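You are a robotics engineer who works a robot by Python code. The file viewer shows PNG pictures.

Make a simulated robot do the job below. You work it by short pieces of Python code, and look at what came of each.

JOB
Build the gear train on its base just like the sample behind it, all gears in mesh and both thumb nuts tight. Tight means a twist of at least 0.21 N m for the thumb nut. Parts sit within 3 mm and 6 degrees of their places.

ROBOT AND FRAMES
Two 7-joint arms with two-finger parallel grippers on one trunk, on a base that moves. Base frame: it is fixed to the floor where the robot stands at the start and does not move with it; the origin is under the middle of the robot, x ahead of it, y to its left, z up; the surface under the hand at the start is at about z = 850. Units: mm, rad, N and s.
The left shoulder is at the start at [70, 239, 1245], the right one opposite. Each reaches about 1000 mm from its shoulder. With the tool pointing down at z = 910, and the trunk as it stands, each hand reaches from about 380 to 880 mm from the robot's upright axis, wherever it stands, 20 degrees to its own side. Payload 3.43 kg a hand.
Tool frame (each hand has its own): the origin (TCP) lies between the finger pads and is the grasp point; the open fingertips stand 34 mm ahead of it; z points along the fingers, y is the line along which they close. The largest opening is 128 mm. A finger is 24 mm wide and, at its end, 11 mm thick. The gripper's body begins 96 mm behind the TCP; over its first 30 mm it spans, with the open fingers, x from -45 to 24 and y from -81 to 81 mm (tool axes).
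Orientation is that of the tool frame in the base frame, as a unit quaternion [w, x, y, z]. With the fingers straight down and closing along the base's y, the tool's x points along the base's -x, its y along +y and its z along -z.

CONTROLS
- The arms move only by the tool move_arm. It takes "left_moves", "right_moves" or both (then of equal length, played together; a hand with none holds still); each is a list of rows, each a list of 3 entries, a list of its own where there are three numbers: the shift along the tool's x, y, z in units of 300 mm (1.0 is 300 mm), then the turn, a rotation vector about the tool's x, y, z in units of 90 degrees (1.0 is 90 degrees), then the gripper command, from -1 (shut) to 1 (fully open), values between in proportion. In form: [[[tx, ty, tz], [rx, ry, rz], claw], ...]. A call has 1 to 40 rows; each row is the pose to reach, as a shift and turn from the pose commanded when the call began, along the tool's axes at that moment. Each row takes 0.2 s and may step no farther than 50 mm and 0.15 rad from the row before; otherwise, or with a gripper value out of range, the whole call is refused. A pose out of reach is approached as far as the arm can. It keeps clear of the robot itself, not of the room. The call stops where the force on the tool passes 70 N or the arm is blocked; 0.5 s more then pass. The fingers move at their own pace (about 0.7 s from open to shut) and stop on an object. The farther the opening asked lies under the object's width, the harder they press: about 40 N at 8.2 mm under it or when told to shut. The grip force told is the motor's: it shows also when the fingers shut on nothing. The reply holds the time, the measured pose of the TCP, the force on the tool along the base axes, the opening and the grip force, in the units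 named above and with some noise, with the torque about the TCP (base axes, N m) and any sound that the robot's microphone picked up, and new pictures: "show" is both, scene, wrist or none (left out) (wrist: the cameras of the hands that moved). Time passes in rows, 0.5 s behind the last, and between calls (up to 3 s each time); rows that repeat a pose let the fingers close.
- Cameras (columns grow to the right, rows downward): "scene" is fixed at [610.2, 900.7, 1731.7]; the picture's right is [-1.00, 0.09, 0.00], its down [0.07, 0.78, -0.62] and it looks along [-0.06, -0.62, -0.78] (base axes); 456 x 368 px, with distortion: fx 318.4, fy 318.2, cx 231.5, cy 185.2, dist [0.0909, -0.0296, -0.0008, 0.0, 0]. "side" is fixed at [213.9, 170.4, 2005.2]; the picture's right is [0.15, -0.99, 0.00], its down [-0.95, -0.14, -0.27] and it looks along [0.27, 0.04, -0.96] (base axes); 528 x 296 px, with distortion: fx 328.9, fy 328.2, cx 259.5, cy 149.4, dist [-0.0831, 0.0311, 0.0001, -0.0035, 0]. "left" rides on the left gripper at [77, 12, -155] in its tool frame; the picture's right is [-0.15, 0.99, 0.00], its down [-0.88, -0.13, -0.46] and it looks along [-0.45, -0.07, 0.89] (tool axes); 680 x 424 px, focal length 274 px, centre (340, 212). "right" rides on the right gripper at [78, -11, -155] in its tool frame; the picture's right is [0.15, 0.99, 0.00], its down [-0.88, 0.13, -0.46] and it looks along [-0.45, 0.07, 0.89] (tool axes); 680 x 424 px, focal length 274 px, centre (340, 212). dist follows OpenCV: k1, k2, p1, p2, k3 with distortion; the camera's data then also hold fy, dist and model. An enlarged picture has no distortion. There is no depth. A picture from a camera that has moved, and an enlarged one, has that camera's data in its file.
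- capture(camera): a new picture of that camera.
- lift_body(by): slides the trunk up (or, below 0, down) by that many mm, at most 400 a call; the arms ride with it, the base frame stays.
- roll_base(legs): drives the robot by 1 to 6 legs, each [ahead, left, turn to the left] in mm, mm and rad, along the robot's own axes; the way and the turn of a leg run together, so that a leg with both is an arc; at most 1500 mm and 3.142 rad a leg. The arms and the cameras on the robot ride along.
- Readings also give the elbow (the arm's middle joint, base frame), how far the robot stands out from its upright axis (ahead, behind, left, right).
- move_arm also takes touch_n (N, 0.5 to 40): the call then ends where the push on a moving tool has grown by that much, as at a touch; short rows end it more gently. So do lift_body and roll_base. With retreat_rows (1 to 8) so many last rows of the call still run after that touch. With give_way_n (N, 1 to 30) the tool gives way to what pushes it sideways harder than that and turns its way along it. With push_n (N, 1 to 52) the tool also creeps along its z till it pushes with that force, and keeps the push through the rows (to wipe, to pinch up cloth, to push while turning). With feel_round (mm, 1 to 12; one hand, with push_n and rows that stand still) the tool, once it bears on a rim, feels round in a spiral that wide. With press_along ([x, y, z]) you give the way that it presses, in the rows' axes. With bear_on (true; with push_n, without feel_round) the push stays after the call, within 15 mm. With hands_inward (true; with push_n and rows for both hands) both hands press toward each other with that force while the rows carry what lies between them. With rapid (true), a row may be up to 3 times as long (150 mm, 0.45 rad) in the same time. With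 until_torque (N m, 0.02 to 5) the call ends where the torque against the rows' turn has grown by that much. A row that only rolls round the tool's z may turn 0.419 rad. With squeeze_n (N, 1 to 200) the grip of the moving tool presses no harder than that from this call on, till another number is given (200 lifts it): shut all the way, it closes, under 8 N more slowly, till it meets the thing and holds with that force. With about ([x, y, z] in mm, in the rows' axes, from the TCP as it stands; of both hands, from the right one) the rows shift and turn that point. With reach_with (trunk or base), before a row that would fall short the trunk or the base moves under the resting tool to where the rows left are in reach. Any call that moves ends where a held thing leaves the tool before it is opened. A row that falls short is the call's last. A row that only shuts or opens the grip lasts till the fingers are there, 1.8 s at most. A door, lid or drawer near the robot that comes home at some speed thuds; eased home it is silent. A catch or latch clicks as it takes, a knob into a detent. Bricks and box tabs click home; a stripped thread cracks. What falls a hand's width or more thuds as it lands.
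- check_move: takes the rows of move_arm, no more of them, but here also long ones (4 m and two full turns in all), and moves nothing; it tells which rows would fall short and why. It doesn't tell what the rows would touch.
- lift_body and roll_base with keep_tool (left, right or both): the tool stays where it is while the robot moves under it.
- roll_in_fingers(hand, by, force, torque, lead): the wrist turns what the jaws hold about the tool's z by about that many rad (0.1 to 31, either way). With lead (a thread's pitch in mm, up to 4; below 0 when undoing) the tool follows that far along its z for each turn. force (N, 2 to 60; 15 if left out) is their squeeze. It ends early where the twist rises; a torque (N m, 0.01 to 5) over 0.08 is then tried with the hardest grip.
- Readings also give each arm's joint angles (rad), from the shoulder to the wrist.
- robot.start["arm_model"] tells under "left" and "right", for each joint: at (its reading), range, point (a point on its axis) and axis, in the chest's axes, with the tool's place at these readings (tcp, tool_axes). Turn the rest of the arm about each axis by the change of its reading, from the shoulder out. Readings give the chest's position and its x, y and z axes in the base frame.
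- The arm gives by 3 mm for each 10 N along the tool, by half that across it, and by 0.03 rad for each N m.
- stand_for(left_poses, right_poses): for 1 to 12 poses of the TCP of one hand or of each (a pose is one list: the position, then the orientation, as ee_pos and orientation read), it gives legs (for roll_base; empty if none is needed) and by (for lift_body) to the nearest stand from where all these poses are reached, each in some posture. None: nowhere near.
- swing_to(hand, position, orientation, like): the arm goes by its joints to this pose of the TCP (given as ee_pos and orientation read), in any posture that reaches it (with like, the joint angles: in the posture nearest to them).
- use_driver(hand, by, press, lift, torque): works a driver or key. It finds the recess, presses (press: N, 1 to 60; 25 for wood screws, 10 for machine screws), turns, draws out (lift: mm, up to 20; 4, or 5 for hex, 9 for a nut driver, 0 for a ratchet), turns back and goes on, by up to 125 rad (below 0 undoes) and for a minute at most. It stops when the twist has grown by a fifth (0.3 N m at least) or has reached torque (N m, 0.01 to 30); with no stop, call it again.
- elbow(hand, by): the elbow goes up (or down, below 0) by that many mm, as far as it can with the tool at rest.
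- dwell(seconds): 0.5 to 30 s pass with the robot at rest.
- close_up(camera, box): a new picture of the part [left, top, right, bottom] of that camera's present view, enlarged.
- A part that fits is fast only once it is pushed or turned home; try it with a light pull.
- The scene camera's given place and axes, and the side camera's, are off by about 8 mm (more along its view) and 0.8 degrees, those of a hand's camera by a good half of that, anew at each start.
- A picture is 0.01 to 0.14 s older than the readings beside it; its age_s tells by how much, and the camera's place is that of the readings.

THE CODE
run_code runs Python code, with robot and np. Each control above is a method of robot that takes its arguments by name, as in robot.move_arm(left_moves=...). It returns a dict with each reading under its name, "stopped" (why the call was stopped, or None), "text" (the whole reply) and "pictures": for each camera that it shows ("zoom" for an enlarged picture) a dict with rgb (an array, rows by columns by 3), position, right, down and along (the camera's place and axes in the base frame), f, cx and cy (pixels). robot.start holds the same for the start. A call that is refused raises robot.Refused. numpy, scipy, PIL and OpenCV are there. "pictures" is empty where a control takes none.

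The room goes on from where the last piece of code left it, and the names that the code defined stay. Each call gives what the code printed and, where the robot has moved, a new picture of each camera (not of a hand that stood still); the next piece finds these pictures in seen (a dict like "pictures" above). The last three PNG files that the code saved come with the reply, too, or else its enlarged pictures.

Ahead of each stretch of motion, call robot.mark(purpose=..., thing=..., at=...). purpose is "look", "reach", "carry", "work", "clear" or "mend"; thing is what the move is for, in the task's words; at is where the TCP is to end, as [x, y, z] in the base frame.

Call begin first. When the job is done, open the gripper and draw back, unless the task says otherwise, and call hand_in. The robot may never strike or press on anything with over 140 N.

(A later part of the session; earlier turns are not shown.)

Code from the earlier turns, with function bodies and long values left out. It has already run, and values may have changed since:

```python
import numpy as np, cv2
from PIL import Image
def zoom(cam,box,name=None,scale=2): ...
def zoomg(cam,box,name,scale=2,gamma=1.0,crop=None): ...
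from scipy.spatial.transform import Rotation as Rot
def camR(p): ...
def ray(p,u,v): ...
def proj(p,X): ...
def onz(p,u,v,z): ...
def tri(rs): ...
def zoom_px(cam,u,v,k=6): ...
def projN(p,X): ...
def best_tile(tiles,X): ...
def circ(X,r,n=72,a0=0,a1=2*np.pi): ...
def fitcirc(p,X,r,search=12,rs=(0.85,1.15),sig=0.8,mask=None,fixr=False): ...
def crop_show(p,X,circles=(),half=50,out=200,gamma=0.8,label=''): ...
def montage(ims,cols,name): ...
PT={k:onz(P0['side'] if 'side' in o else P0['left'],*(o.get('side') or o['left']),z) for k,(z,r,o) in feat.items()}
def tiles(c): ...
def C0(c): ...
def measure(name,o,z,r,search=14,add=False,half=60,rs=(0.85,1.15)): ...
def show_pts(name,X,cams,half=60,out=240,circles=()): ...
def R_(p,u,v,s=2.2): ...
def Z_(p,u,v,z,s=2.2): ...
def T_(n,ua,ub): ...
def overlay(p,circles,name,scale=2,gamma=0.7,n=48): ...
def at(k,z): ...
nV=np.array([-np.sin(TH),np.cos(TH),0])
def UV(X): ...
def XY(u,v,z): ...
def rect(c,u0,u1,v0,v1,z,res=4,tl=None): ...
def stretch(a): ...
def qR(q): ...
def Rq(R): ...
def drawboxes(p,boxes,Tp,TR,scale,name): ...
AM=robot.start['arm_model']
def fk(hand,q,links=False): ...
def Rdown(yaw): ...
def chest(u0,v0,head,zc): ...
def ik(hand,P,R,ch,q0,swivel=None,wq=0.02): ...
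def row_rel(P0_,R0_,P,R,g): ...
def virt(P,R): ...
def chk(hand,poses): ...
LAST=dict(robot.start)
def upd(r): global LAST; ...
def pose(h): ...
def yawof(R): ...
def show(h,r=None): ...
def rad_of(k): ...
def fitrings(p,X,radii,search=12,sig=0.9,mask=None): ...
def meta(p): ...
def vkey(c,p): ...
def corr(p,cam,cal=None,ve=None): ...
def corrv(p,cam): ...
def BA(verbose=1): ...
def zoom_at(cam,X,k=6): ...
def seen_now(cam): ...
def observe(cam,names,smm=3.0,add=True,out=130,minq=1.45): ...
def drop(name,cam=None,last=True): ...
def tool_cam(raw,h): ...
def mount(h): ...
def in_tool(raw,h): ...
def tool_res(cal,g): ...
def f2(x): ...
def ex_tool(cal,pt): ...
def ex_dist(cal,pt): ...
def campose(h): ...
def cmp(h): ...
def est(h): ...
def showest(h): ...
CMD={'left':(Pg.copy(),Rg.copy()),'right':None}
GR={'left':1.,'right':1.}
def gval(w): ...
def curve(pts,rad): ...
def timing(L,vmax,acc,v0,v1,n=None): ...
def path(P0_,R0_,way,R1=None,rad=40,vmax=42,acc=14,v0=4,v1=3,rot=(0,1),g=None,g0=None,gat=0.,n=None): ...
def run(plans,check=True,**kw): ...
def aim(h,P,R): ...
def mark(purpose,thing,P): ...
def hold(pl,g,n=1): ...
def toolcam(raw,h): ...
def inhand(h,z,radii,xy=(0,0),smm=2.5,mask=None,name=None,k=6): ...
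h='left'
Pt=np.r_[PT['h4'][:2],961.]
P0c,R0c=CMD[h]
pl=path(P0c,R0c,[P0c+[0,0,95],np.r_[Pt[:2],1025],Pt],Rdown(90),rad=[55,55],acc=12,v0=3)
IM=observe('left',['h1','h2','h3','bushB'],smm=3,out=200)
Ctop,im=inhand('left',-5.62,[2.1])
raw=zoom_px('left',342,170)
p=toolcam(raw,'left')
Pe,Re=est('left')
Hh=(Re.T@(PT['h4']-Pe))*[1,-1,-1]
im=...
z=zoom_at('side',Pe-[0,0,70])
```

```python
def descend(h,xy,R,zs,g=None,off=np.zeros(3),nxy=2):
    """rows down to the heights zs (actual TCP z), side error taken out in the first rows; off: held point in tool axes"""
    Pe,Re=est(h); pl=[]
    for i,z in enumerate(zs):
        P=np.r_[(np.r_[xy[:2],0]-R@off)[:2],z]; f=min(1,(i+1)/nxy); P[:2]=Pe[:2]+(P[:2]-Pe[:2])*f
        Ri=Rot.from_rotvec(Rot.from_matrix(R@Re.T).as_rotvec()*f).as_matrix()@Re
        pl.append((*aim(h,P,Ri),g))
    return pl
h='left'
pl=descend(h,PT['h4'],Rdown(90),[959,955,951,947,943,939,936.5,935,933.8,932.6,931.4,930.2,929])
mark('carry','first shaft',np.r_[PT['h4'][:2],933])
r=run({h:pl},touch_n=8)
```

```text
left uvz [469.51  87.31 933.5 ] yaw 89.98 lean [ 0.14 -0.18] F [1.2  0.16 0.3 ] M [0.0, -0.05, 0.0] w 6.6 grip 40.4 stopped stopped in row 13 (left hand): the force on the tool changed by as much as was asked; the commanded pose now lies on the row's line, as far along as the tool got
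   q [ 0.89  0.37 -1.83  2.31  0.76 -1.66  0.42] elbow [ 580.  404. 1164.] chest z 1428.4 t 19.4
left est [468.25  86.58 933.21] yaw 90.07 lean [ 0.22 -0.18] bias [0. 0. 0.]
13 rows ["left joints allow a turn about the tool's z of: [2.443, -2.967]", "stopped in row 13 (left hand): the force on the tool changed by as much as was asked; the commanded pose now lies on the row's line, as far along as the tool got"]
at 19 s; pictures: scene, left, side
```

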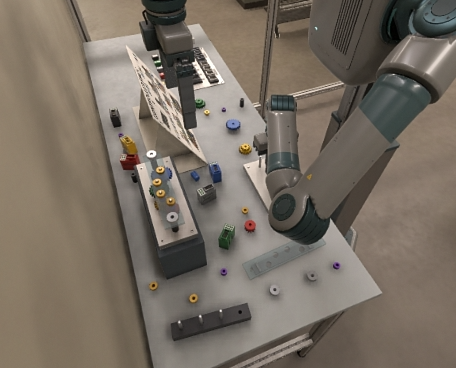

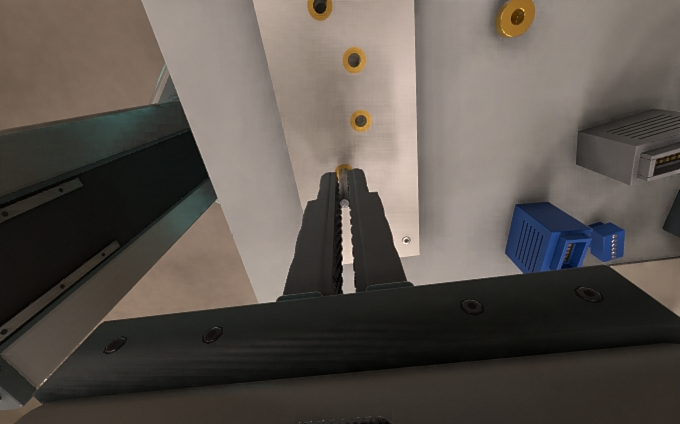

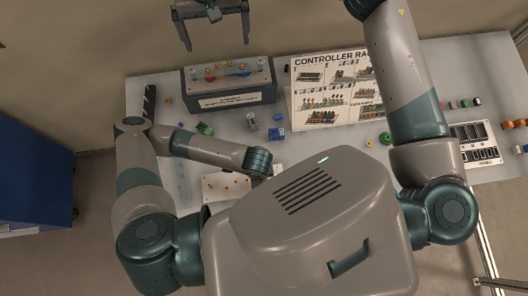

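```python
import re
CMD['left']=(np.r_[pl[-1][0][:2],932.9],pl[-1][1])
def run(plans,check=True,quiet=False,**kw):
    N=max(len(v) for v in plans.values()); args={}; full={}
    for h,pl in plans.items():
        pl=pl+[pl[-1]]*(N-len(pl)); g=GR[h]; rows=[]; full[h]=pl
        for P,R,gg in pl:
            g=g if gg is None else gg; rows.append(row_rel(*CMD[h],P,R,g))
        args[h+'_moves']=rows
    if check:
        c=robot.check_move(**args)
        if 'every row is in reach' not in c['text']: raise RuntimeError('CHECK: '+c['text'])
    r=upd(robot.move_arm(**args,**kw))
    for h,pl in full.items():
        m=re.search(r'stopped in row (\d+)',r['stopped'] or ''); Pm=(np.array(r[h+'_ee_pos'])+campose(h)[0])/2
        if m:
            i=int(m.group(1))-1; GR[h]=args[h+'_moves'][i][2]
            A=pl[i-1][0] if i>0 else CMD[h][0]; B=pl[i][0]; d=B-A; L=np.linalg.norm(d)
            CMD[h]=((A+d*((Pm-A)@d)/L**2) if L>1e-3 else B.copy(),pl[i][1].copy())
            Rm=campose(h)[1]
            if np.linalg.norm(Rot.from_matrix(Rm@CMD[h][1].T).as_rotvec())>.012: CMD[h]=(CMD[h][0],Rm)
        else:
            GR[h]=args[h+'_moves'][-1][2]; CMD[h]=(pl[-1][0].copy(),pl[-1][1].copy())
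            if r['stopped'] or kw.get('push_n') or kw.get('give_way_n'): CMD[h]=(Pm,CMD[h][1])
        if not quiet or r['stopped']: show(h); showest(h)
    extra=[l for l in r['text'].split('\n') if not l.startswith(('time','left_','right_','trunk','robot x','stands','chest','left joints allow','right joints allow','stopped'))]
    print(N,'rows',extra)
    return r
def release(h,w,rise,thing,side=None):
    P,R=CMD[h]; pl=[(P,R,gval(w))]
    pl+=path(P,R,[P+[0,0,rise]] if side is None else [P+[0,0,rise],P+[0,0,rise]+side],rad=15,acc=9,v0=2,v1=6)
    mark('clear',thing,pl[-1][0]); r=run({h:pl},quiet=True); assert not r['stopped']; return r
def reach(h,G_,R,w,thing,via=(),zsafe=None,close=True,rad=45,rot=(0,.75),sq=40,last=28):
    P,R0=CMD[h]; zs=zsafe if zsafe is not None else max(P[2],G_[2]+70)
    pl=path(P,R0,list(via)+[np.r_[G_[:2],zs],G_],R,rad=[60]*len(via)+[min(rad,zs-G_[2]-last)],rot=rot,g=gval(w),acc=11,v1=2)
    if close: pl=hold(hold(pl,gval(w)),-1)
    mark('reach',thing,G_); return run({h:pl},squeeze_n=sq)
h='left'
release(h,24,50,'first shaft')
G_=np.r_[PT['sh3'][:2],934.]
r=reach(h,G_,Rdown(90),24,'second shaft',zsafe=1010,last=40)
```

```text
5 rows []
left uvz [783.16 457.22 933.7 ] yaw 89.82 lean [ 0.07 -0.09] F [ 0.48 -0.14  0.1 ] M [-0.01, -0.08, 0.01] w 6.3 grip 40.2 stopped None
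   q [ 1.15  0.96 -1.64  1.54  1.32 -1.15 -0.93] elbow [ 516.  614. 1318.] chest z 1429.8 t 26.7
left est [781.68 455.97 932.81] yaw 89.95 lean [-0.06 -0.07] bias [-1.68 -0.52 -1.19]
19 rows []
at 27 s; pictures: scene, left, side
```

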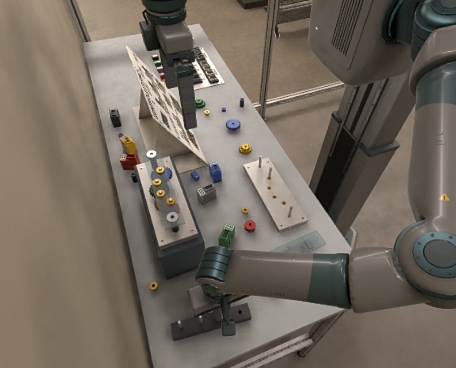

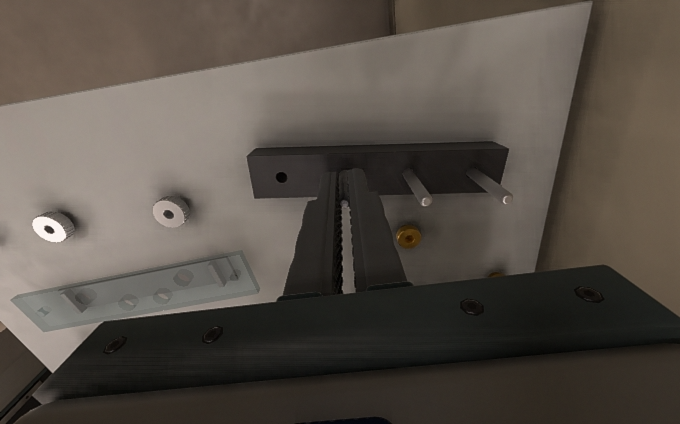

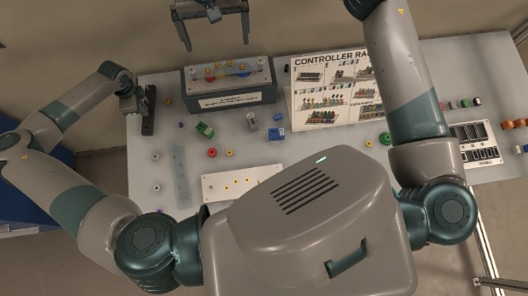

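```python
IM=observe('left',['nutA','nutB','bushC'],smm=3,out=200)
BA(0); showest('left')
Pe,Re=est('left'); zt_=928.1-Pe[2]
Ctop,im=inhand('left',zt_,[2.1]); print(Ctop); IM.append(cv2.resize(im,(200,200)))
z=zoom_at('scene',PT['h4']+[0,0,30]); IM.append(crop_show(corr(z,'scene'),PT['h4']+[0,0,30],[(PT['h4']+[0,0,57],2.5)],half=100,out=200))
montage(IM,5,'a.png')
def carry(h,Pt,R,thing,zsafe,via=(),rad=55,rot=(.15,.85),v0=3,acc=12):
    P,R0=CMD[h]
    pl=path(P,R0,[np.r_[P[:2],zsafe]]+list(via)+[np.r_[Pt[:2],zsafe],Pt],R,rad=rad,acc=acc,v0=v0,rot=rot)
    mark('carry',thing,Pt); return run({h:pl})
r=carry('left',np.r_[PT['h3'][:2],961.],Rdown(90),'second shaft',1032)
```

```text
left est [782.42 456.52 932.87] yaw 89.92 lean [-0.   -0.06] bias [-0.94  0.03 -1.13]
[ 0.18  0.01 -4.77]
left uvz [487.01 124.66 960.2 ] yaw 89.82 lean [0. 0.] F [-0.66 -0.12  0.7 ] M [-0.01, 0.0, -0.01] w 6.3 grip 40.3 stopped None
   q [ 0.97  0.47 -1.81  2.39  0.83 -1.63  0.39] elbow [ 589.  447. 1199.] chest z 1429.7 t 30.6
left est [486.19 124.31 960.55] yaw 89.97 lean [-0.03 -0.03] bias [-1.09 -0.9  -0.45]
17 rows []
at 31 s; pictures: scene, left, side, a.png
```

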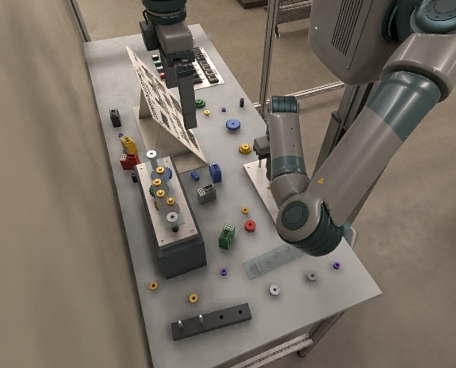

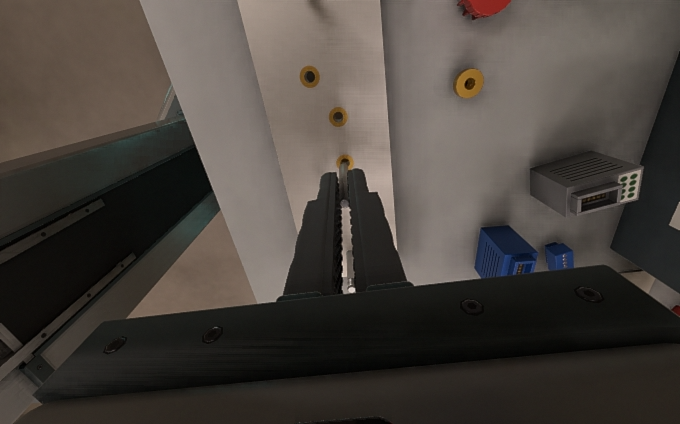

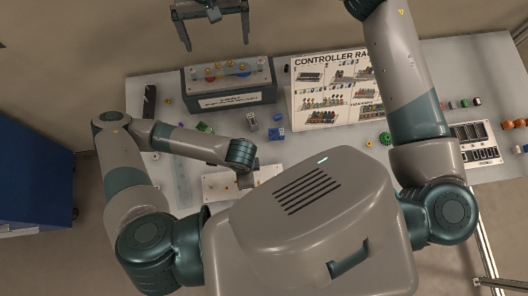

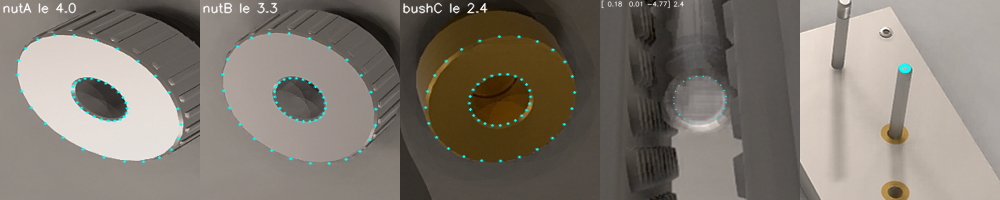

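```python
def shaft_check(hole,refs):
    IM=observe('left',refs,smm=3,out=200); BA(0); showest('left')
    raw=zoom_px('left',342,170); p=toolcam(raw,'left')
    Pe,Re=est('left'); Hh=(Re.T@(PT[hole]-Pe))*[1,-1,-1]; print('hole in tool',Hh)
    im=cv2.resize((255*(raw['rgb'][100:260,260:420]/255.)**.7).astype(np.uint8),None,fx=5,fy=5,interpolation=cv2.INTER_CUBIC)
    for C,r_,col in [(Hh,8,(0,255,255)),(Hh,4.3,(0,255,255)),([0,0,-77.5],4,(255,0,0))]:
        for q in (projN(p,circ(C,r_,36))-[260,100])*5: cv2.circle(im,(int(q[0]),int(q[1])),2,col,-1)
    IM.append(cv2.resize(im,(200,200))); montage(IM,5,'a.png'); Image.fromarray(im).save('b.png')
shaft_check('h3',['h1','h2','bushB'])
```

```text
left est [486.02 124.93 960.67] yaw 89.98 lean [-0.02  0.  ] bias [-1.26 -0.27 -0.33]
hole in tool [  0.16  -1.32 -89.84]
at 31 s; pictures: a.png, b.png
```

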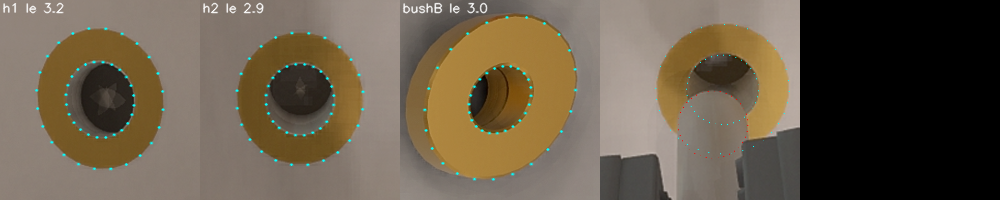

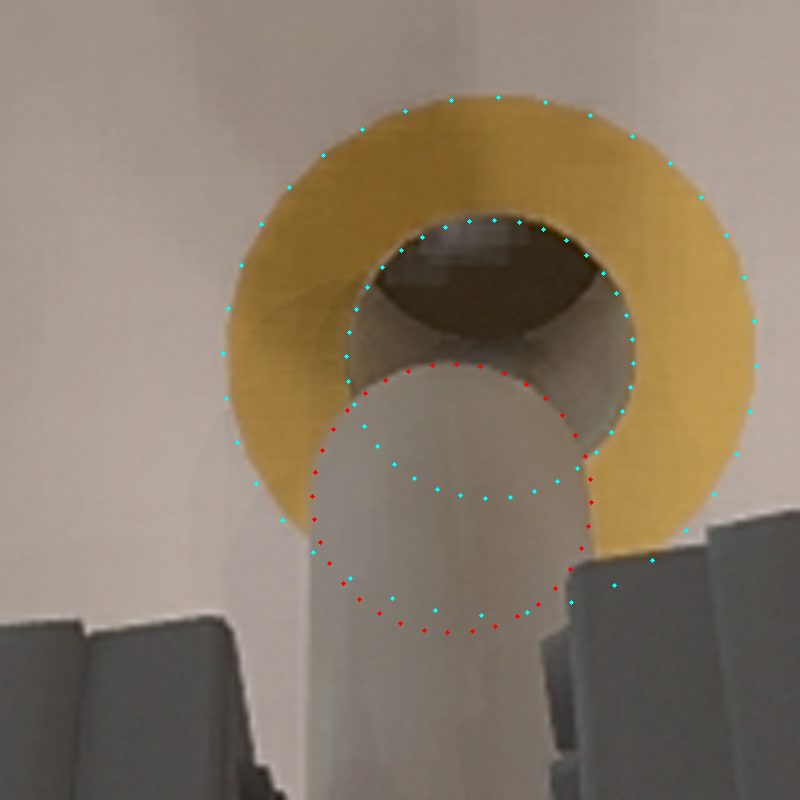

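```python
def insert_shaft(hole,ztop,thing,off=np.zeros(3)):
    ZB=PT['h2'][2]; zs=ZB+57.3-ztop; z0=est('left')[0][2]
    pl=descend('left',PT[hole],Rdown(90),[z0-2.5,z0-6.5,zs+18,zs+14,zs+10,zs+6,zs+3,zs+1,zs-.4,zs-1.6,zs-2.8,zs-4,zs-5],off=off)
    mark('carry',thing,np.r_[PT[hole][:2],zs]); r=run({'left':pl},touch_n=7)
    z=(LAST['left_ee_pos'][2]+campose('left')[0][2])/2; print('seat error',z-zs)
    return abs(z-zs)<1.8 and r['stopped'] is not None
print(PT['h2'][2],PT['sh2'][2])
if insert_shaft('h3',-4.8,'second shaft',off=np.array([.15,0,0])):
    release('left',24,50,'second shaft')
    r=reach('left',np.r_[PT['sh2'][:2],934.5],Rdown(90),24,'third shaft',zsafe=1010,last=40)
```

```text
870.8368397807673 928.2836593370608
left uvz [487.41 124.96 933.1 ] yaw 89.82 lean [-0.02 -0.16] F [ 0.11  0.38 -0.3 ] M [0.01, 0.02, 0.01] w 6.3 grip 39.9 stopped stopped in row 13 (left hand): the force on the tool changed by as much as was asked; the commanded pose now lies on the row's line, as far along as the tool got
   q [ 0.93  0.48 -1.84  2.33  0.78 -1.59  0.35] elbow [ 579.  448. 1190.] chest z 1429.7 t 33.8
left est [486.85 124.92 931.9 ] yaw 89.98 lean [-0.15 -0.12] bias [-1.72 -0.31 -0.6 ]
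13 rows []
seat error -0.43924214336072964
5 rows []
left uvz [832.6  451.55 934.4 ] yaw 89.91 lean [-0.21 -0.3 ] F [0.31 1.05 1.7 ] M [0.06, -0.01, -0.01] w 6.2 grip 40.3 stopped None
   q [ 1.18  0.86 -1.63  1.35  1.39 -1.17 -1.03] elbow [ 550.  584. 1310.] chest z 1429.6 t 39.7
left est [832.29 449.89 934.73] yaw 89.93 lean [-0.21 -0.13] bias [-0.35 -0.62  0.23]
19 rows []
at 40 s; pictures: scene, left, side
```

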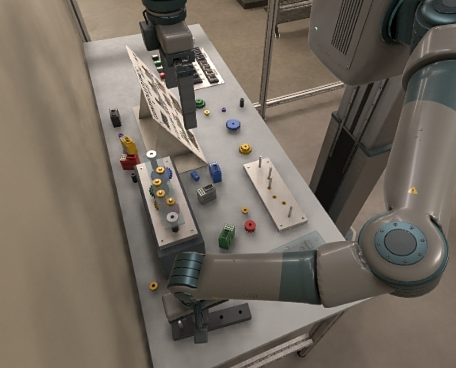

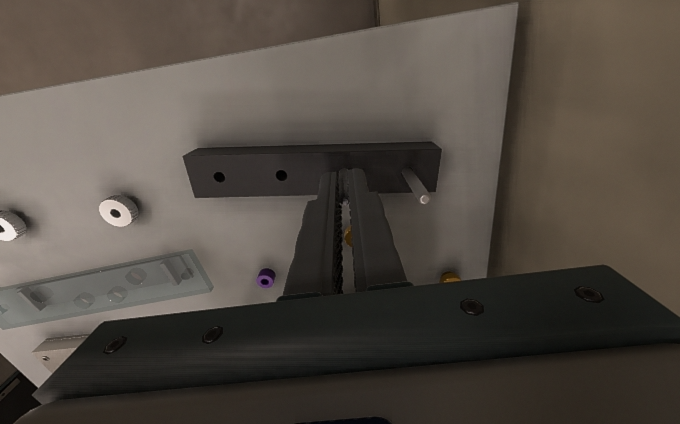

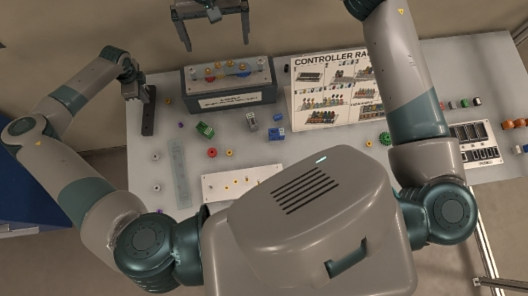

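```python
IM=observe('left',['nutB','purpB'],smm=3,out=200); BA(0); showest('left')
zt_=PT['sh2'][2]-est('left')[0][2]; Ctop,im=inhand('left',zt_,[2.1],name='c.png'); print(Ctop)
r=carry('left',np.r_[PT['h2'][:2],961.],Rdown(90),'third shaft',1032)
shaft_check('h2',['h1','bushB','red'])
```

```text
left est [832.15 449.72 934.83] yaw 89.95 lean [-0.23 -0.14] bias [-0.49 -0.79  0.33]
[ 0.86 -0.01 -6.63]
Traceback (most recent call last):
  File "code43", line 4, in <module>
    r=carry('left',np.r_[PT['h2'][:2],961.],Rdown(90),'third shaft',1032)
  File "code40", line 11, in carry
    mark('carry',thing,Pt); return run({h:pl})
                                   ~~~^^^^^^^^
  File "code39", line 13, in run
    if 'every row is in reach' not in c['text']: raise RuntimeError('CHECK: '+c['text'])
                                                 ^^^^^^^^^^^^^^^^^^^^^^^^^^^^^^^^^^^^^^^
RuntimeError: CHECK: left hand would fall short: row 14 (row 14: joint 4 at its end (1 is at the shoulder); short by 20.0 mm and 0.0 rad; another posture of the arm reaches the last pose; with reach_with the robot looks for a place from which the rows are in reach)
at 40 s; pictures: scene, side, c.png
```

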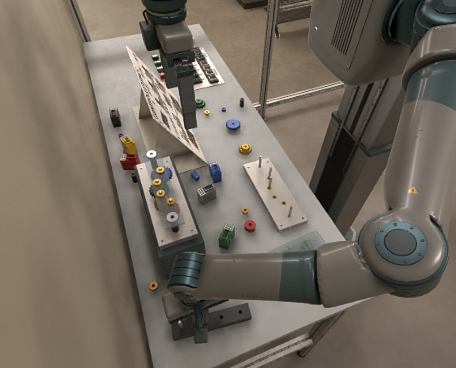

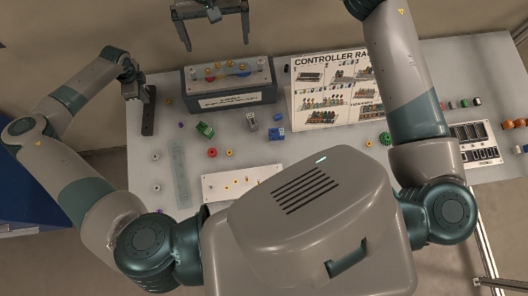

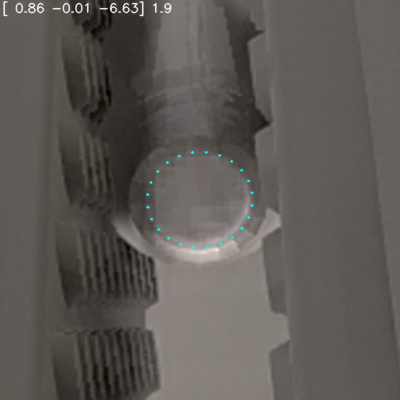

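```python
for h in('left','right'):
    out=[]
    for j4 in (0.04,0.3,0.5,0.7,2.2,2.3,2.4,2.45,2.513):
        q=np.array(AM[h]['at']);q[3]=j4; _,_,pts,_=fk(h,q,True); out.append((j4,round(float(np.linalg.norm(pts[5]-pts[1])))))
    print(out)
ch=(np.array(LAST['chest position']),np.array(LAST['chest axes']).T)
for h in('left','right'):
    _,_,pts,_=fk(h,np.array(LAST[h+'_joint angles']),True); print(h,[UV(ch[1]@p+ch[0]).round() for p in pts[[1,3,5]]],UV(LAST[h+'_ee_pos']))
def dist(h,P,du=0,dv=0,dz=0):
    s=UV(ch[1]@np.array(AM[h]['point'][1])+ch[0])+[du,dv,dz]; return round(float(np.linalg.norm(np.array(P)+[0,0,236]-s)))
K={'L h1 shaft':('left',(470,198,955)),'L h1 red':('left',(470,198,990)),'L studL':('left',(479,250,985)),'L h2':('left',(487,165,985)),'L purpC':('left',(424,439,960)),'L nutA':('left',(507,442,980)),'L sh1':('left',(882,444,934)),'L bushD':('left',(925,310,890)),
'R studR':('right',(479,27,1005)),'R tubeA':('right',(398,-332,930)),'R blue':('right',(483,-218,940)),'R yel':('right',(487,-83,960)),'R purpD':('right',(908,-323,886)),'R tubeB':('right',(902,-86,900))}
for d in [(0,0,0),(0,0,29),(-20,0,29),(-30,0,29),(-40,0,0),(-60,0,0),(0,60,29),(0,-60,29)]:
    print(d,{k:dist(*v,*d) for k,v in K.items()})
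```

```text
[(0.04, 766), (0.3, 766), (0.5, 758), (0.7, 742), (2.2, 413), (2.3, 381), (2.4, 349), (2.45, 332), (2.513, 311)]
[(0.04, 766), (0.3, 766), (0.5, 758), (0.7, 742), (2.2, 413), (2.3, 381), (2.4, 349), (2.45, 332), (2.513, 311)]
left [array([ 270.,  280., 1430.]), array([ 552.,  582., 1312.]), array([ 831.,  450., 1175.])] [832.6  451.55 934.4 ]
right [array([ 267., -199., 1430.]), array([ 693., -184., 1490.]), array([ 745.,  141., 1571.])] [ 748.12  143.66 1332.9 ]
(0, 0, 0) {'L h1 shaft': 322, 'L h1 red': 297, 'L studL': 297, 'L h2': 323, 'L purpC': 322, 'L nutA': 358, 'L sh1': 685, 'L bushD': 723, 'R studR': 363, 'R tubeA': 323, 'R blue': 333, 'R yel': 341, 'R purpD': 721, 'R tubeB': 708}
(0, 0, 29) {'L h1 shaft': 344, 'L h1 red': 318, 'L studL': 318, 'L h2': 342, 'L purpC': 344, 'L nutA': 376, 'L sh1': 697, 'L bushD': 736, 'R studR': 379, 'R tubeA': 347, 'R blue': 356, 'R yel': 362, 'R purpD': 734, 'R tubeB': 721}
(-20, 0, 29) {'L h1 shaft': 356, 'L h1 red': 331, 'L studL': 332, 'L h2': 355, 'L purpC': 353, 'L nutA': 389, 'L sh1': 714, 'L bushD': 754, 'R studR': 390, 'R tubeA': 355, 'R blue': 369, 'R yel': 374, 'R purpD': 752, 'R tubeB': 739}
(-30, 0, 29) {'L h1 shaft': 363, 'L h1 red': 338, 'L studL': 339, 'L h2': 362, 'L purpC': 359, 'L nutA': 396, 'L sh1': 723, 'L bushD': 763, 'R studR': 396, 'R tubeA': 359, 'R blue': 375, 'R yel': 381, 'R purpD': 761, 'R tubeB': 747}
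(-40, 0, 0) {'L h1 shaft': 349, 'L h1 red': 326, 'L studL': 327, 'L h2': 351, 'L purpC': 343, 'L nutA': 386, 'L sh1': 721, 'L bushD': 760, 'R studR': 387, 'R tubeA': 341, 'R blue': 361, 'R yel': 368, 'R purpD': 757, 'R tubeB': 744}
(-60, 0, 0) {'L h1 shaft': 363, 'L h1 red': 341, 'L studL': 342, 'L h2': 366, 'L purpC': 355, 'L nutA': 401, 'L sh1': 739, 'L bushD': 778, 'R studR': 401, 'R tubeA': 351, 'R blue': 375, 'R yel': 383, 'R purpD': 775, 'R tubeB': 763}
(0, 60, 29) {'L h1 shaft': 363, 'L h1 red': 338, 'L studL': 329, 'L h2': 367, 'L purpC': 321, 'L nutA': 355, 'L sh1': 685, 'L bushD': 736, 'R studR': 346, 'R tubeA': 374, 'R blue': 364, 'R yel': 347, 'R purpD': 747, 'R tubeB': 714}
(0, -60, 29) {'L h1 shaft': 335, 'L h1 red': 308, 'L studL': 318, 'L h2': 327, 'L purpC': 376, 'L nutA': 406, 'L sh1': 713, 'L bushD': 741, 'R studR': 417, 'R tubeA': 329, 'R blue': 358, 'R yel': 385, 'R purpD': 727, 'R tubeB': 733}
at 40 s; pictures: none, as the robot has not moved
```

```python
z0=LAST['chest position'][2]
mark('carry','third shaft',CMD['left'][0]+[0,0,28])
r=upd(robot.lift_body(by=28)); print(r['trunk travel left (down, up)'],r['chest position'])
for h in CMD: CMD[h]=(CMD[h][0]+[0,0,28],CMD[h][1])
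show('left')
P,R0=CMD['left']; Pt=np.r_[PT['h2'][:2],958.]
pl=path(P,R0,[np.r_[P[:2],1022],XY(570,235,1005),np.r_[Pt[:2],985],Pt],Rdown(90),rad=[45,60,25],acc=12,v0=5)
mark('carry','third shaft',Pt); r=run({'left':pl})
shaft_check('h2',['h1','bushB','red'])
```

```text
[-938.0, 2.0] [180.6, 99.6, 1455.9]
left uvz [833.24 448.44 961.6 ] yaw 89.91 lean [-0.28 -0.21] F [-0.19  0.06 -0.9 ] M [0.01, 0.03, 0.01] w 6.2 grip 40.1 stopped None
   q [ 1.2   0.86 -1.66  1.36  1.4  -1.16 -1.02] elbow [ 553.  583. 1343.] chest z 1455.9 t 40.9
left uvz [487.04 164.31 957.6 ] yaw 89.98 lean [-0.09 -0.07] F [ 0.8  -0.13 -0.7 ] M [0.01, -0.04, -0.02] w 6.2 grip 40.0 stopped None
   q [ 0.91  0.59 -1.83  2.37  0.74 -1.56  0.29] elbow [ 555.  490. 1224.] chest z 1458.2 t 44.6
left est [486.39 163.75 957.3 ] yaw 90.11 lean [ 0.02 -0.15] bias [-0.95 -1.35 -0.7 ]
16 rows []
left est [486.52 163.66 957.61] yaw 90.08 lean [ 0.05 -0.16] bias [-0.82 -1.43 -0.39]
hole in tool [  1.67  -0.71 -86.89]
at 45 s; pictures: scene, right, left, side, a.png, b.png
```

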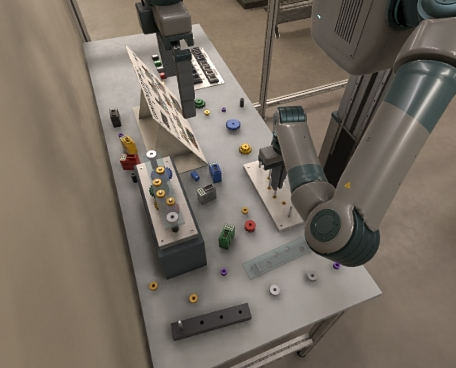

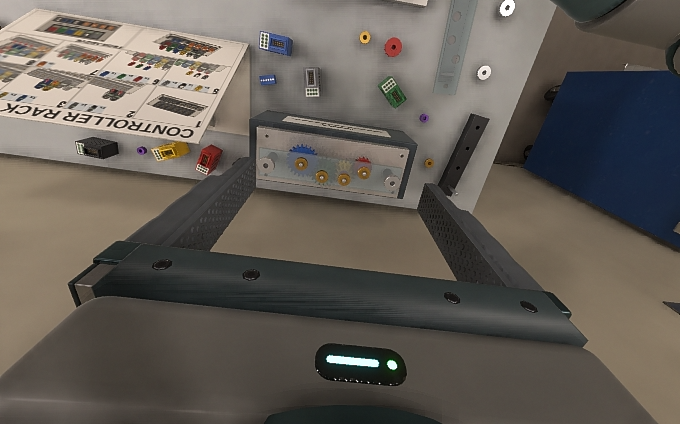

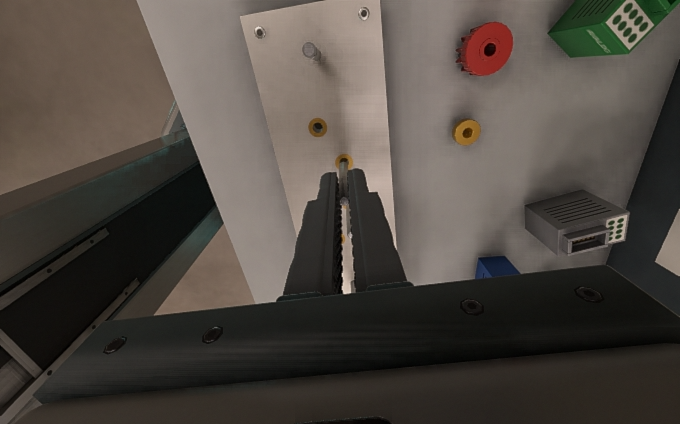

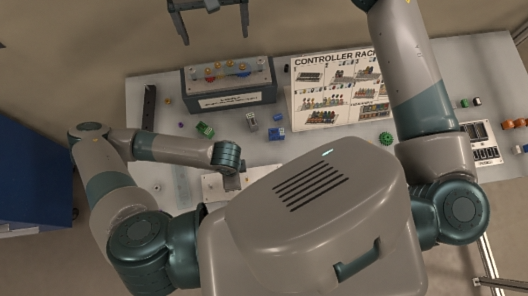

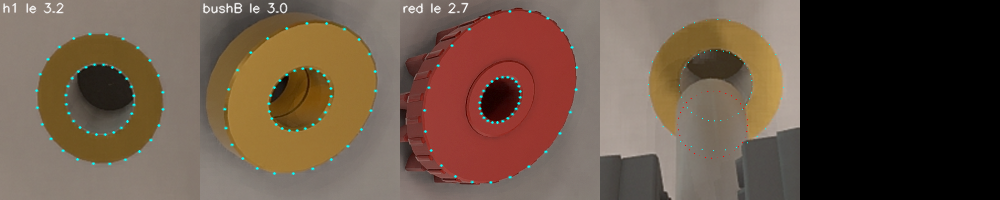

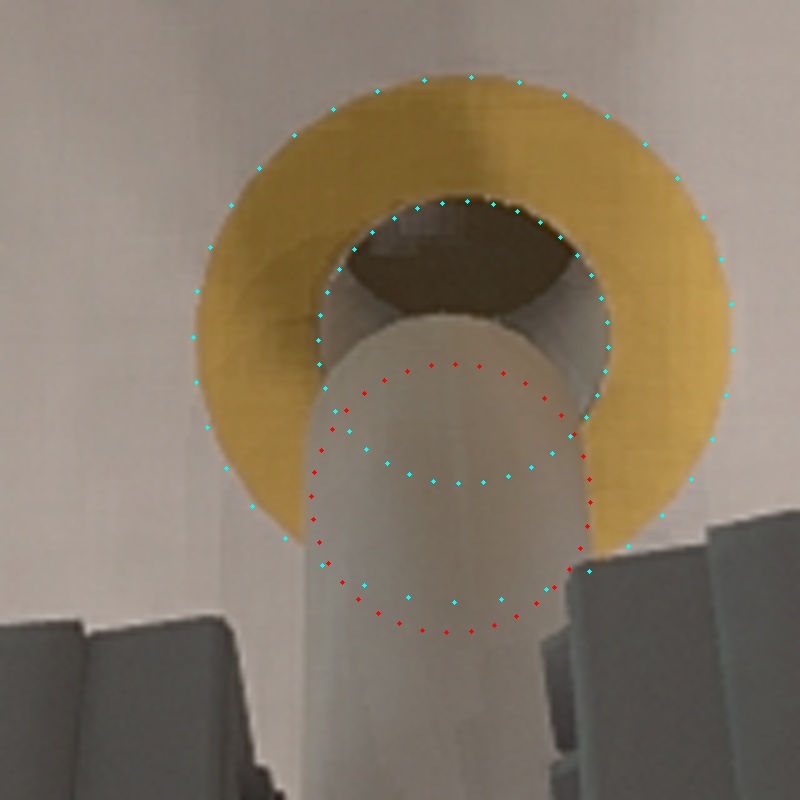

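```python
if insert_shaft('h2',-6.6,'third shaft',off=np.array([.9,-.1,0])):
    release('left',24,48,'third shaft')
    r=reach('left',np.r_[PT['sh1'][:2]+.6*nV[:2],934.5],Rdown(90),24,'fourth shaft',via=[XY(640,330,1005)],zsafe=1005,last=40)
```

```text
left uvz [488.43 165.46 935.5 ] yaw 89.98 lean [-0.12 -0.23] F [-0.48 -0.9   0.  ] M [-0.05, -0.01, -0.03] w 6.2 grip 40.3 stopped stopped in row 13 (left hand): the force on the tool changed by as much as was asked; the commanded pose now lies on the row's line, as far along as the tool got
   q [ 0.88  0.6  -1.85  2.31  0.7  -1.52  0.26] elbow [ 549.  497. 1216.] chest z 1458.1 t 47.8
left est [485.9  164.31 934.54] yaw 90.07 lean [-0.01 -0.18] bias [-2.33 -1.3  -0.48]
13 rows []
seat error 0.3999110709280558
5 rows []
left uvz [882.84 445.76 933.7 ] yaw 89.91 lean [-0.12 -0.23] F [ 0.11 -0.34  0.9 ] M [0.0, -0.01, 0.0] w 6.3 grip 40.0 stopped None
   q [ 1.17  0.71 -1.65  1.06  1.46 -1.13 -1.18] elbow [ 585.  536. 1319.] chest z 1459.1 t 54.0
left est [882.96 445.32 933.54] yaw 90.02 lean [-0.19 -0.15] bias [ 0.65  0.26 -0.96]
19 rows []
at 54 s; pictures: scene, left, side
```

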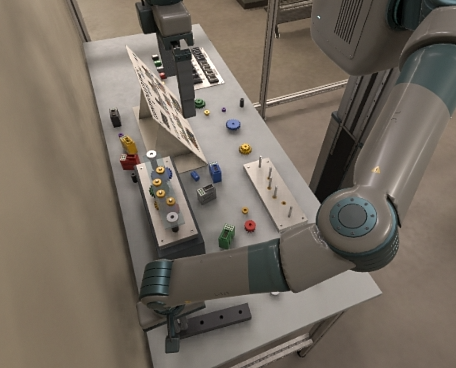

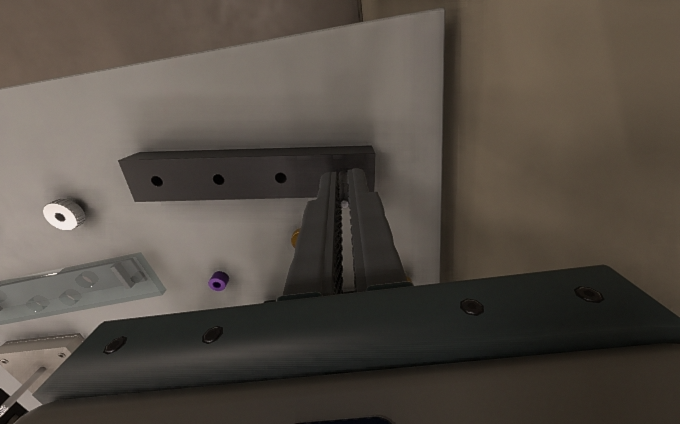

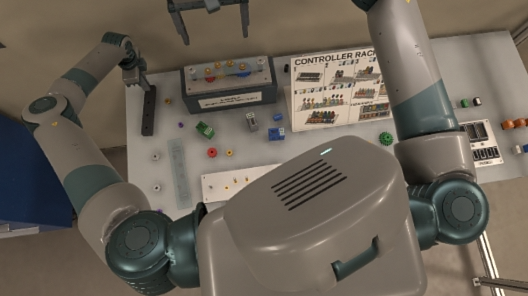

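```python
IM=observe('left',['nutB','purpB'],smm=3,out=200); BA(0); showest('left')
zt_=PT['sh2'][2]-est('left')[0][2]; Ctop,im=inhand('left',zt_,[2.1],name='c.png'); print(Ctop)
zq=zoomg('left',[330,0,460,70],'a.png',2,.5); pq=corrv(zq,'left'); print(UV(pq['position']))
```

```text
left est [882.65 445.35 933.71] yaw 89.97 lean [-0.19 -0.17] bias [ 0.34  0.29 -0.79]
[-0.59 -0.06 -5.6 ]
[ 891.08  518.63 1083.09]
at 54 s; pictures: c.png, a.png
```

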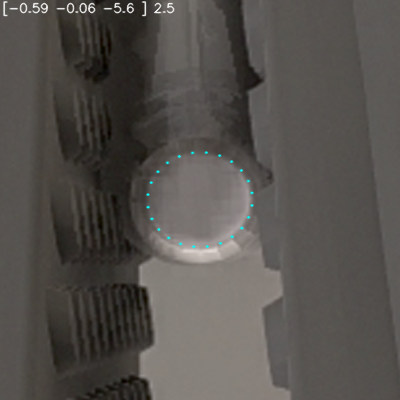

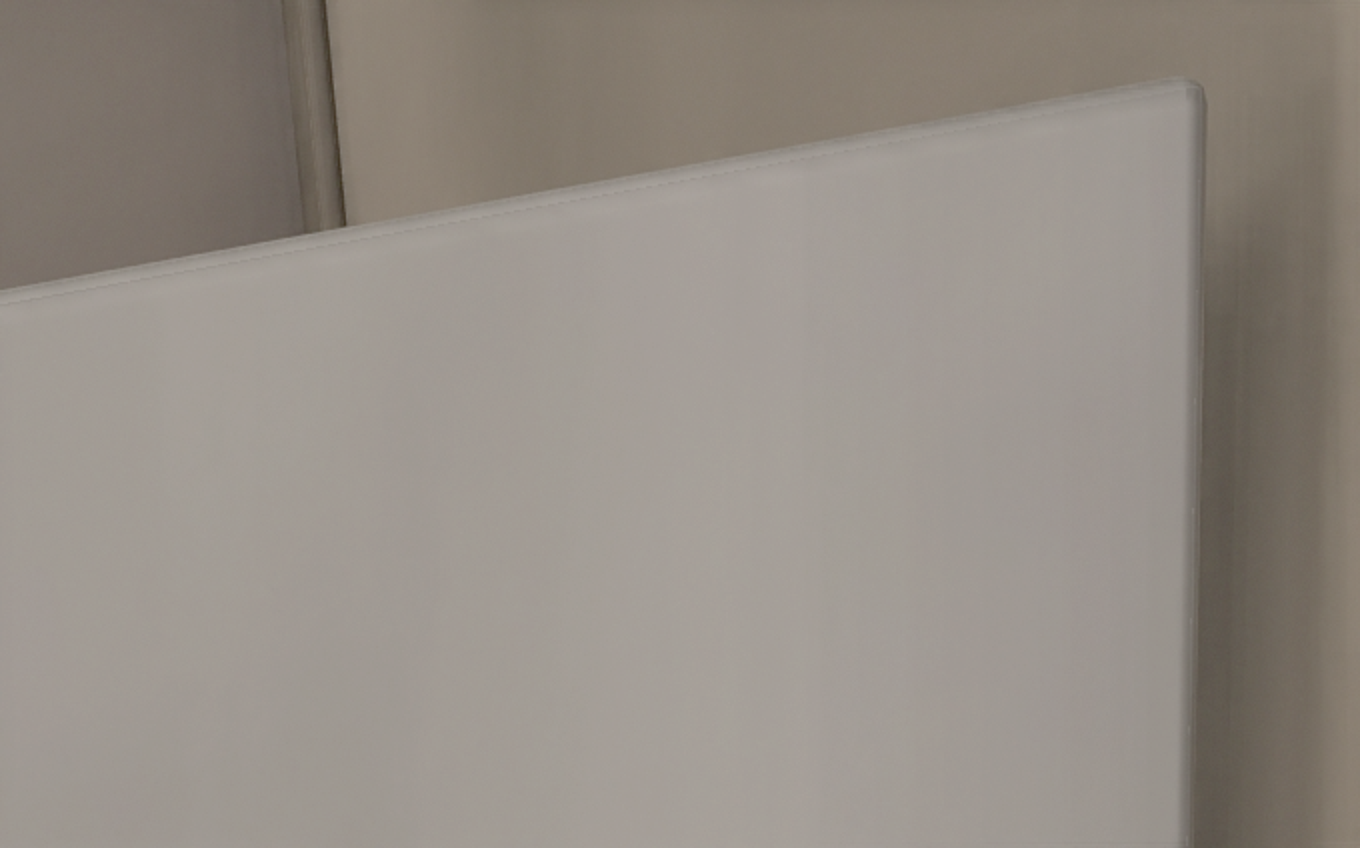

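```python
print('foot',UV(onz(pq,302/2,230/2,0)),'wall',UV(onz(pq,344/2,225/2,60)),'table edge',UV(onz(pq,1200/2,400/2,849)))
P,R0=CMD['left']; Pt=np.r_[PT['h1'][:2],957.]
pl=path(P,R0,[np.r_[P[:2],1022],XY(690,370,1015),XY(555,205,985),np.r_[Pt[:2],972],Pt],Rdown(90),rad=[45,60,50,14],acc=12,v0=3)
mark('carry','fourth shaft',Pt); r=run({'left':pl})
shaft_check('h1',['studL','bushB','red'])
```

```text
foot [970.19 651.7    0.  ] wall [978.23 643.68  60.  ] table edge [968.42 528.37 849.  ]
left uvz [472.03 196.22 957.3 ] yaw 89.91 lean [-0.02 -0.16] F [ 0.36 -0.53  0.1 ] M [-0.01, 0.0, 0.01] w 6.3 grip 39.9 stopped None
   q [ 0.9   0.69 -1.86  2.42  0.69 -1.54  0.27] elbow [ 538.  524. 1232.] chest z 1458.0 t 57.9
left est [471.03 197.42 956.67] yaw 90.02 lean [-0.14 -0.03] bias [ 1.29 -0.75 -0.33]
17 rows []
left est [470.78 196.82 957.08] yaw 89.99 lean [-0.1  -0.08] bias [ 1.05 -1.35  0.08]
hole in tool [  1.51   0.87 -86.57]
at 58 s; pictures: scene, left, side, a.png, b.png
```

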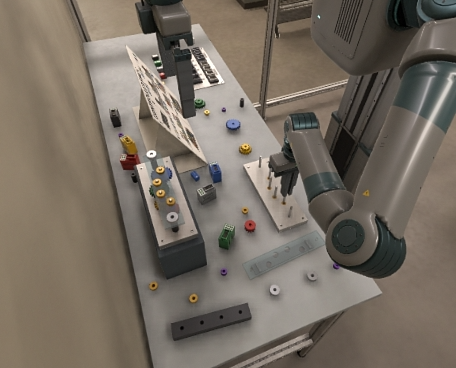

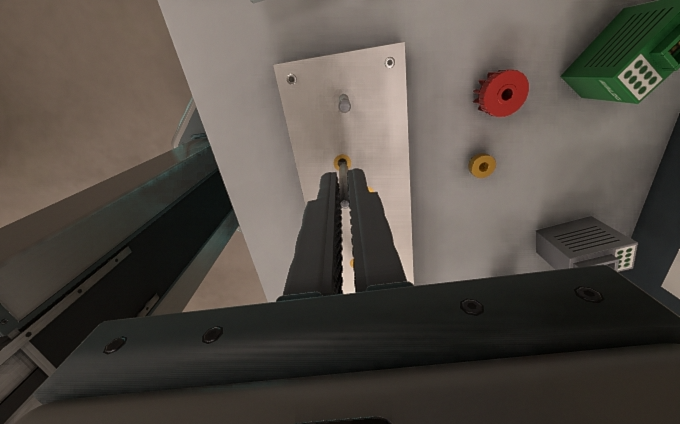

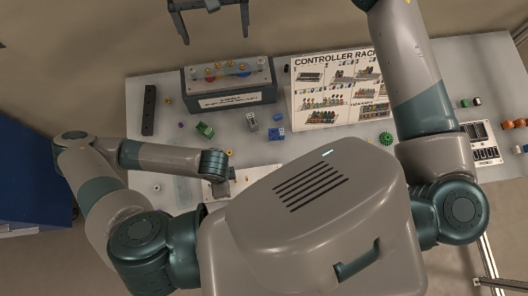

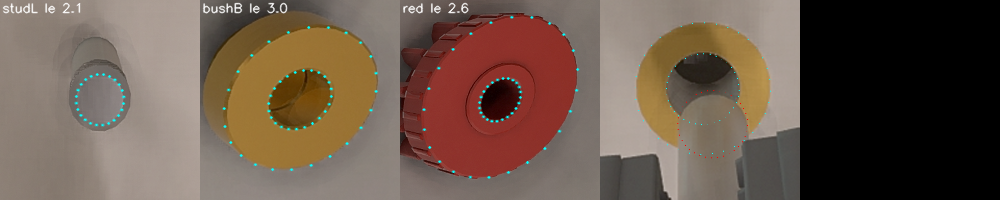

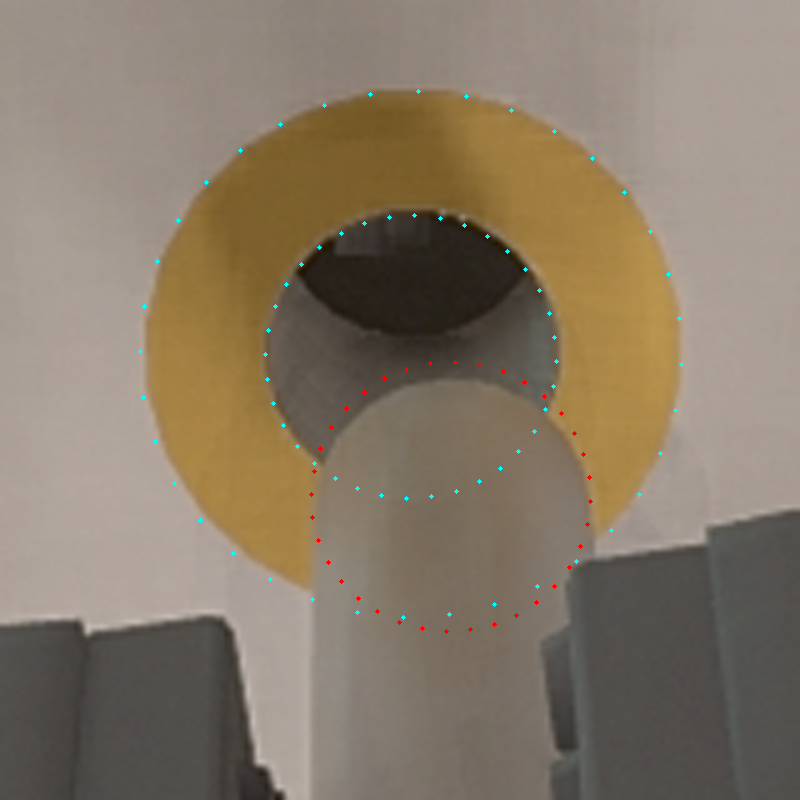

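```python
ok=insert_shaft('h1',-5.6,'fourth shaft',off=np.array([-.65,0,0]))
if ok:
    P,R=CMD['left']; park=XY(640,400,985)
    pl=[(P,R,gval(24))]+path(P,R,[P+[0,0,50],XY(560,260,985),park],rad=[16,50],acc=10,v0=2)
    mark('clear','fourth shaft',park); r=run({'left':pl})
    P,R=CMD['right']; Pg=np.r_[PT['purpA'][:2],935.]
    pl=path(P,R,[XY(610,-140,1040),np.r_[Pg[:2],975],Pg],Rdown(90),rad=[150,35],g=gval(36),rot=(0,.9))
    mark('reach','purple spacer',Pg); r=run({'right':pl})
```

```text
left uvz [469.73 200.04 933.6 ] yaw 89.91 lean [ 0.02 -0.41] F [ 0.75 -0.64 -0.1 ] M [-0.06, -0.03, -0.02] w 6.3 grip 39.9 stopped stopped in row 12 (left hand): the force on the tool changed by as much as was asked; the commanded pose now lies on the row's line, as far along as the tool got
   q [ 0.86  0.7  -1.88  2.38  0.64 -1.49  0.24] elbow [ 527.  530. 1221.] chest z 1457.9 t 60.8
left est [469.23 199.89 932.89] yaw 89.95 lean [ 0.04 -0.44] bias [ 0.52 -0.32 -0.35]
13 rows []
seat error -0.15979588929042166
left uvz [639.42 398.22 985.9 ] yaw 89.91 lean [0.25 0.04] F [-0.81  0.45  0.7 ] M [0.02, 0.02, 0.03] w 24.4 grip 0.1 stopped None
   q [ 1.15  1.12 -1.75  2.08  1.1  -1.18 -0.5 ] elbow [ 462.  651. 1366.] chest z 1457.8 t 64.1
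left est [638.84 399.29 986.16] yaw 89.91 lean [0.18 0.  ] bias [-1.16 -0.71  1.16]
13 rows []
right uvz [ 479.72 -334.18  937.9 ] yaw 89.91 lean [-0.09 -0.07] F [-0.79 -0.91  0.8 ] M [0.0, -0.02, 0.0] w 36.2 grip 0.0 stopped None
   q [ 0.82  1.29 -1.77  2.31 -2.43  1.1  -0.31] elbow [ 369. -601. 1349.] chest z 1456.6 t 69.2
right est [ 479.85 -333.92  937.52] yaw 89.83 lean [-0.18  0.03] bias [-0.31 -2.55  2.52]
20 rows []
at 69 s; pictures: scene, right, left, side
```

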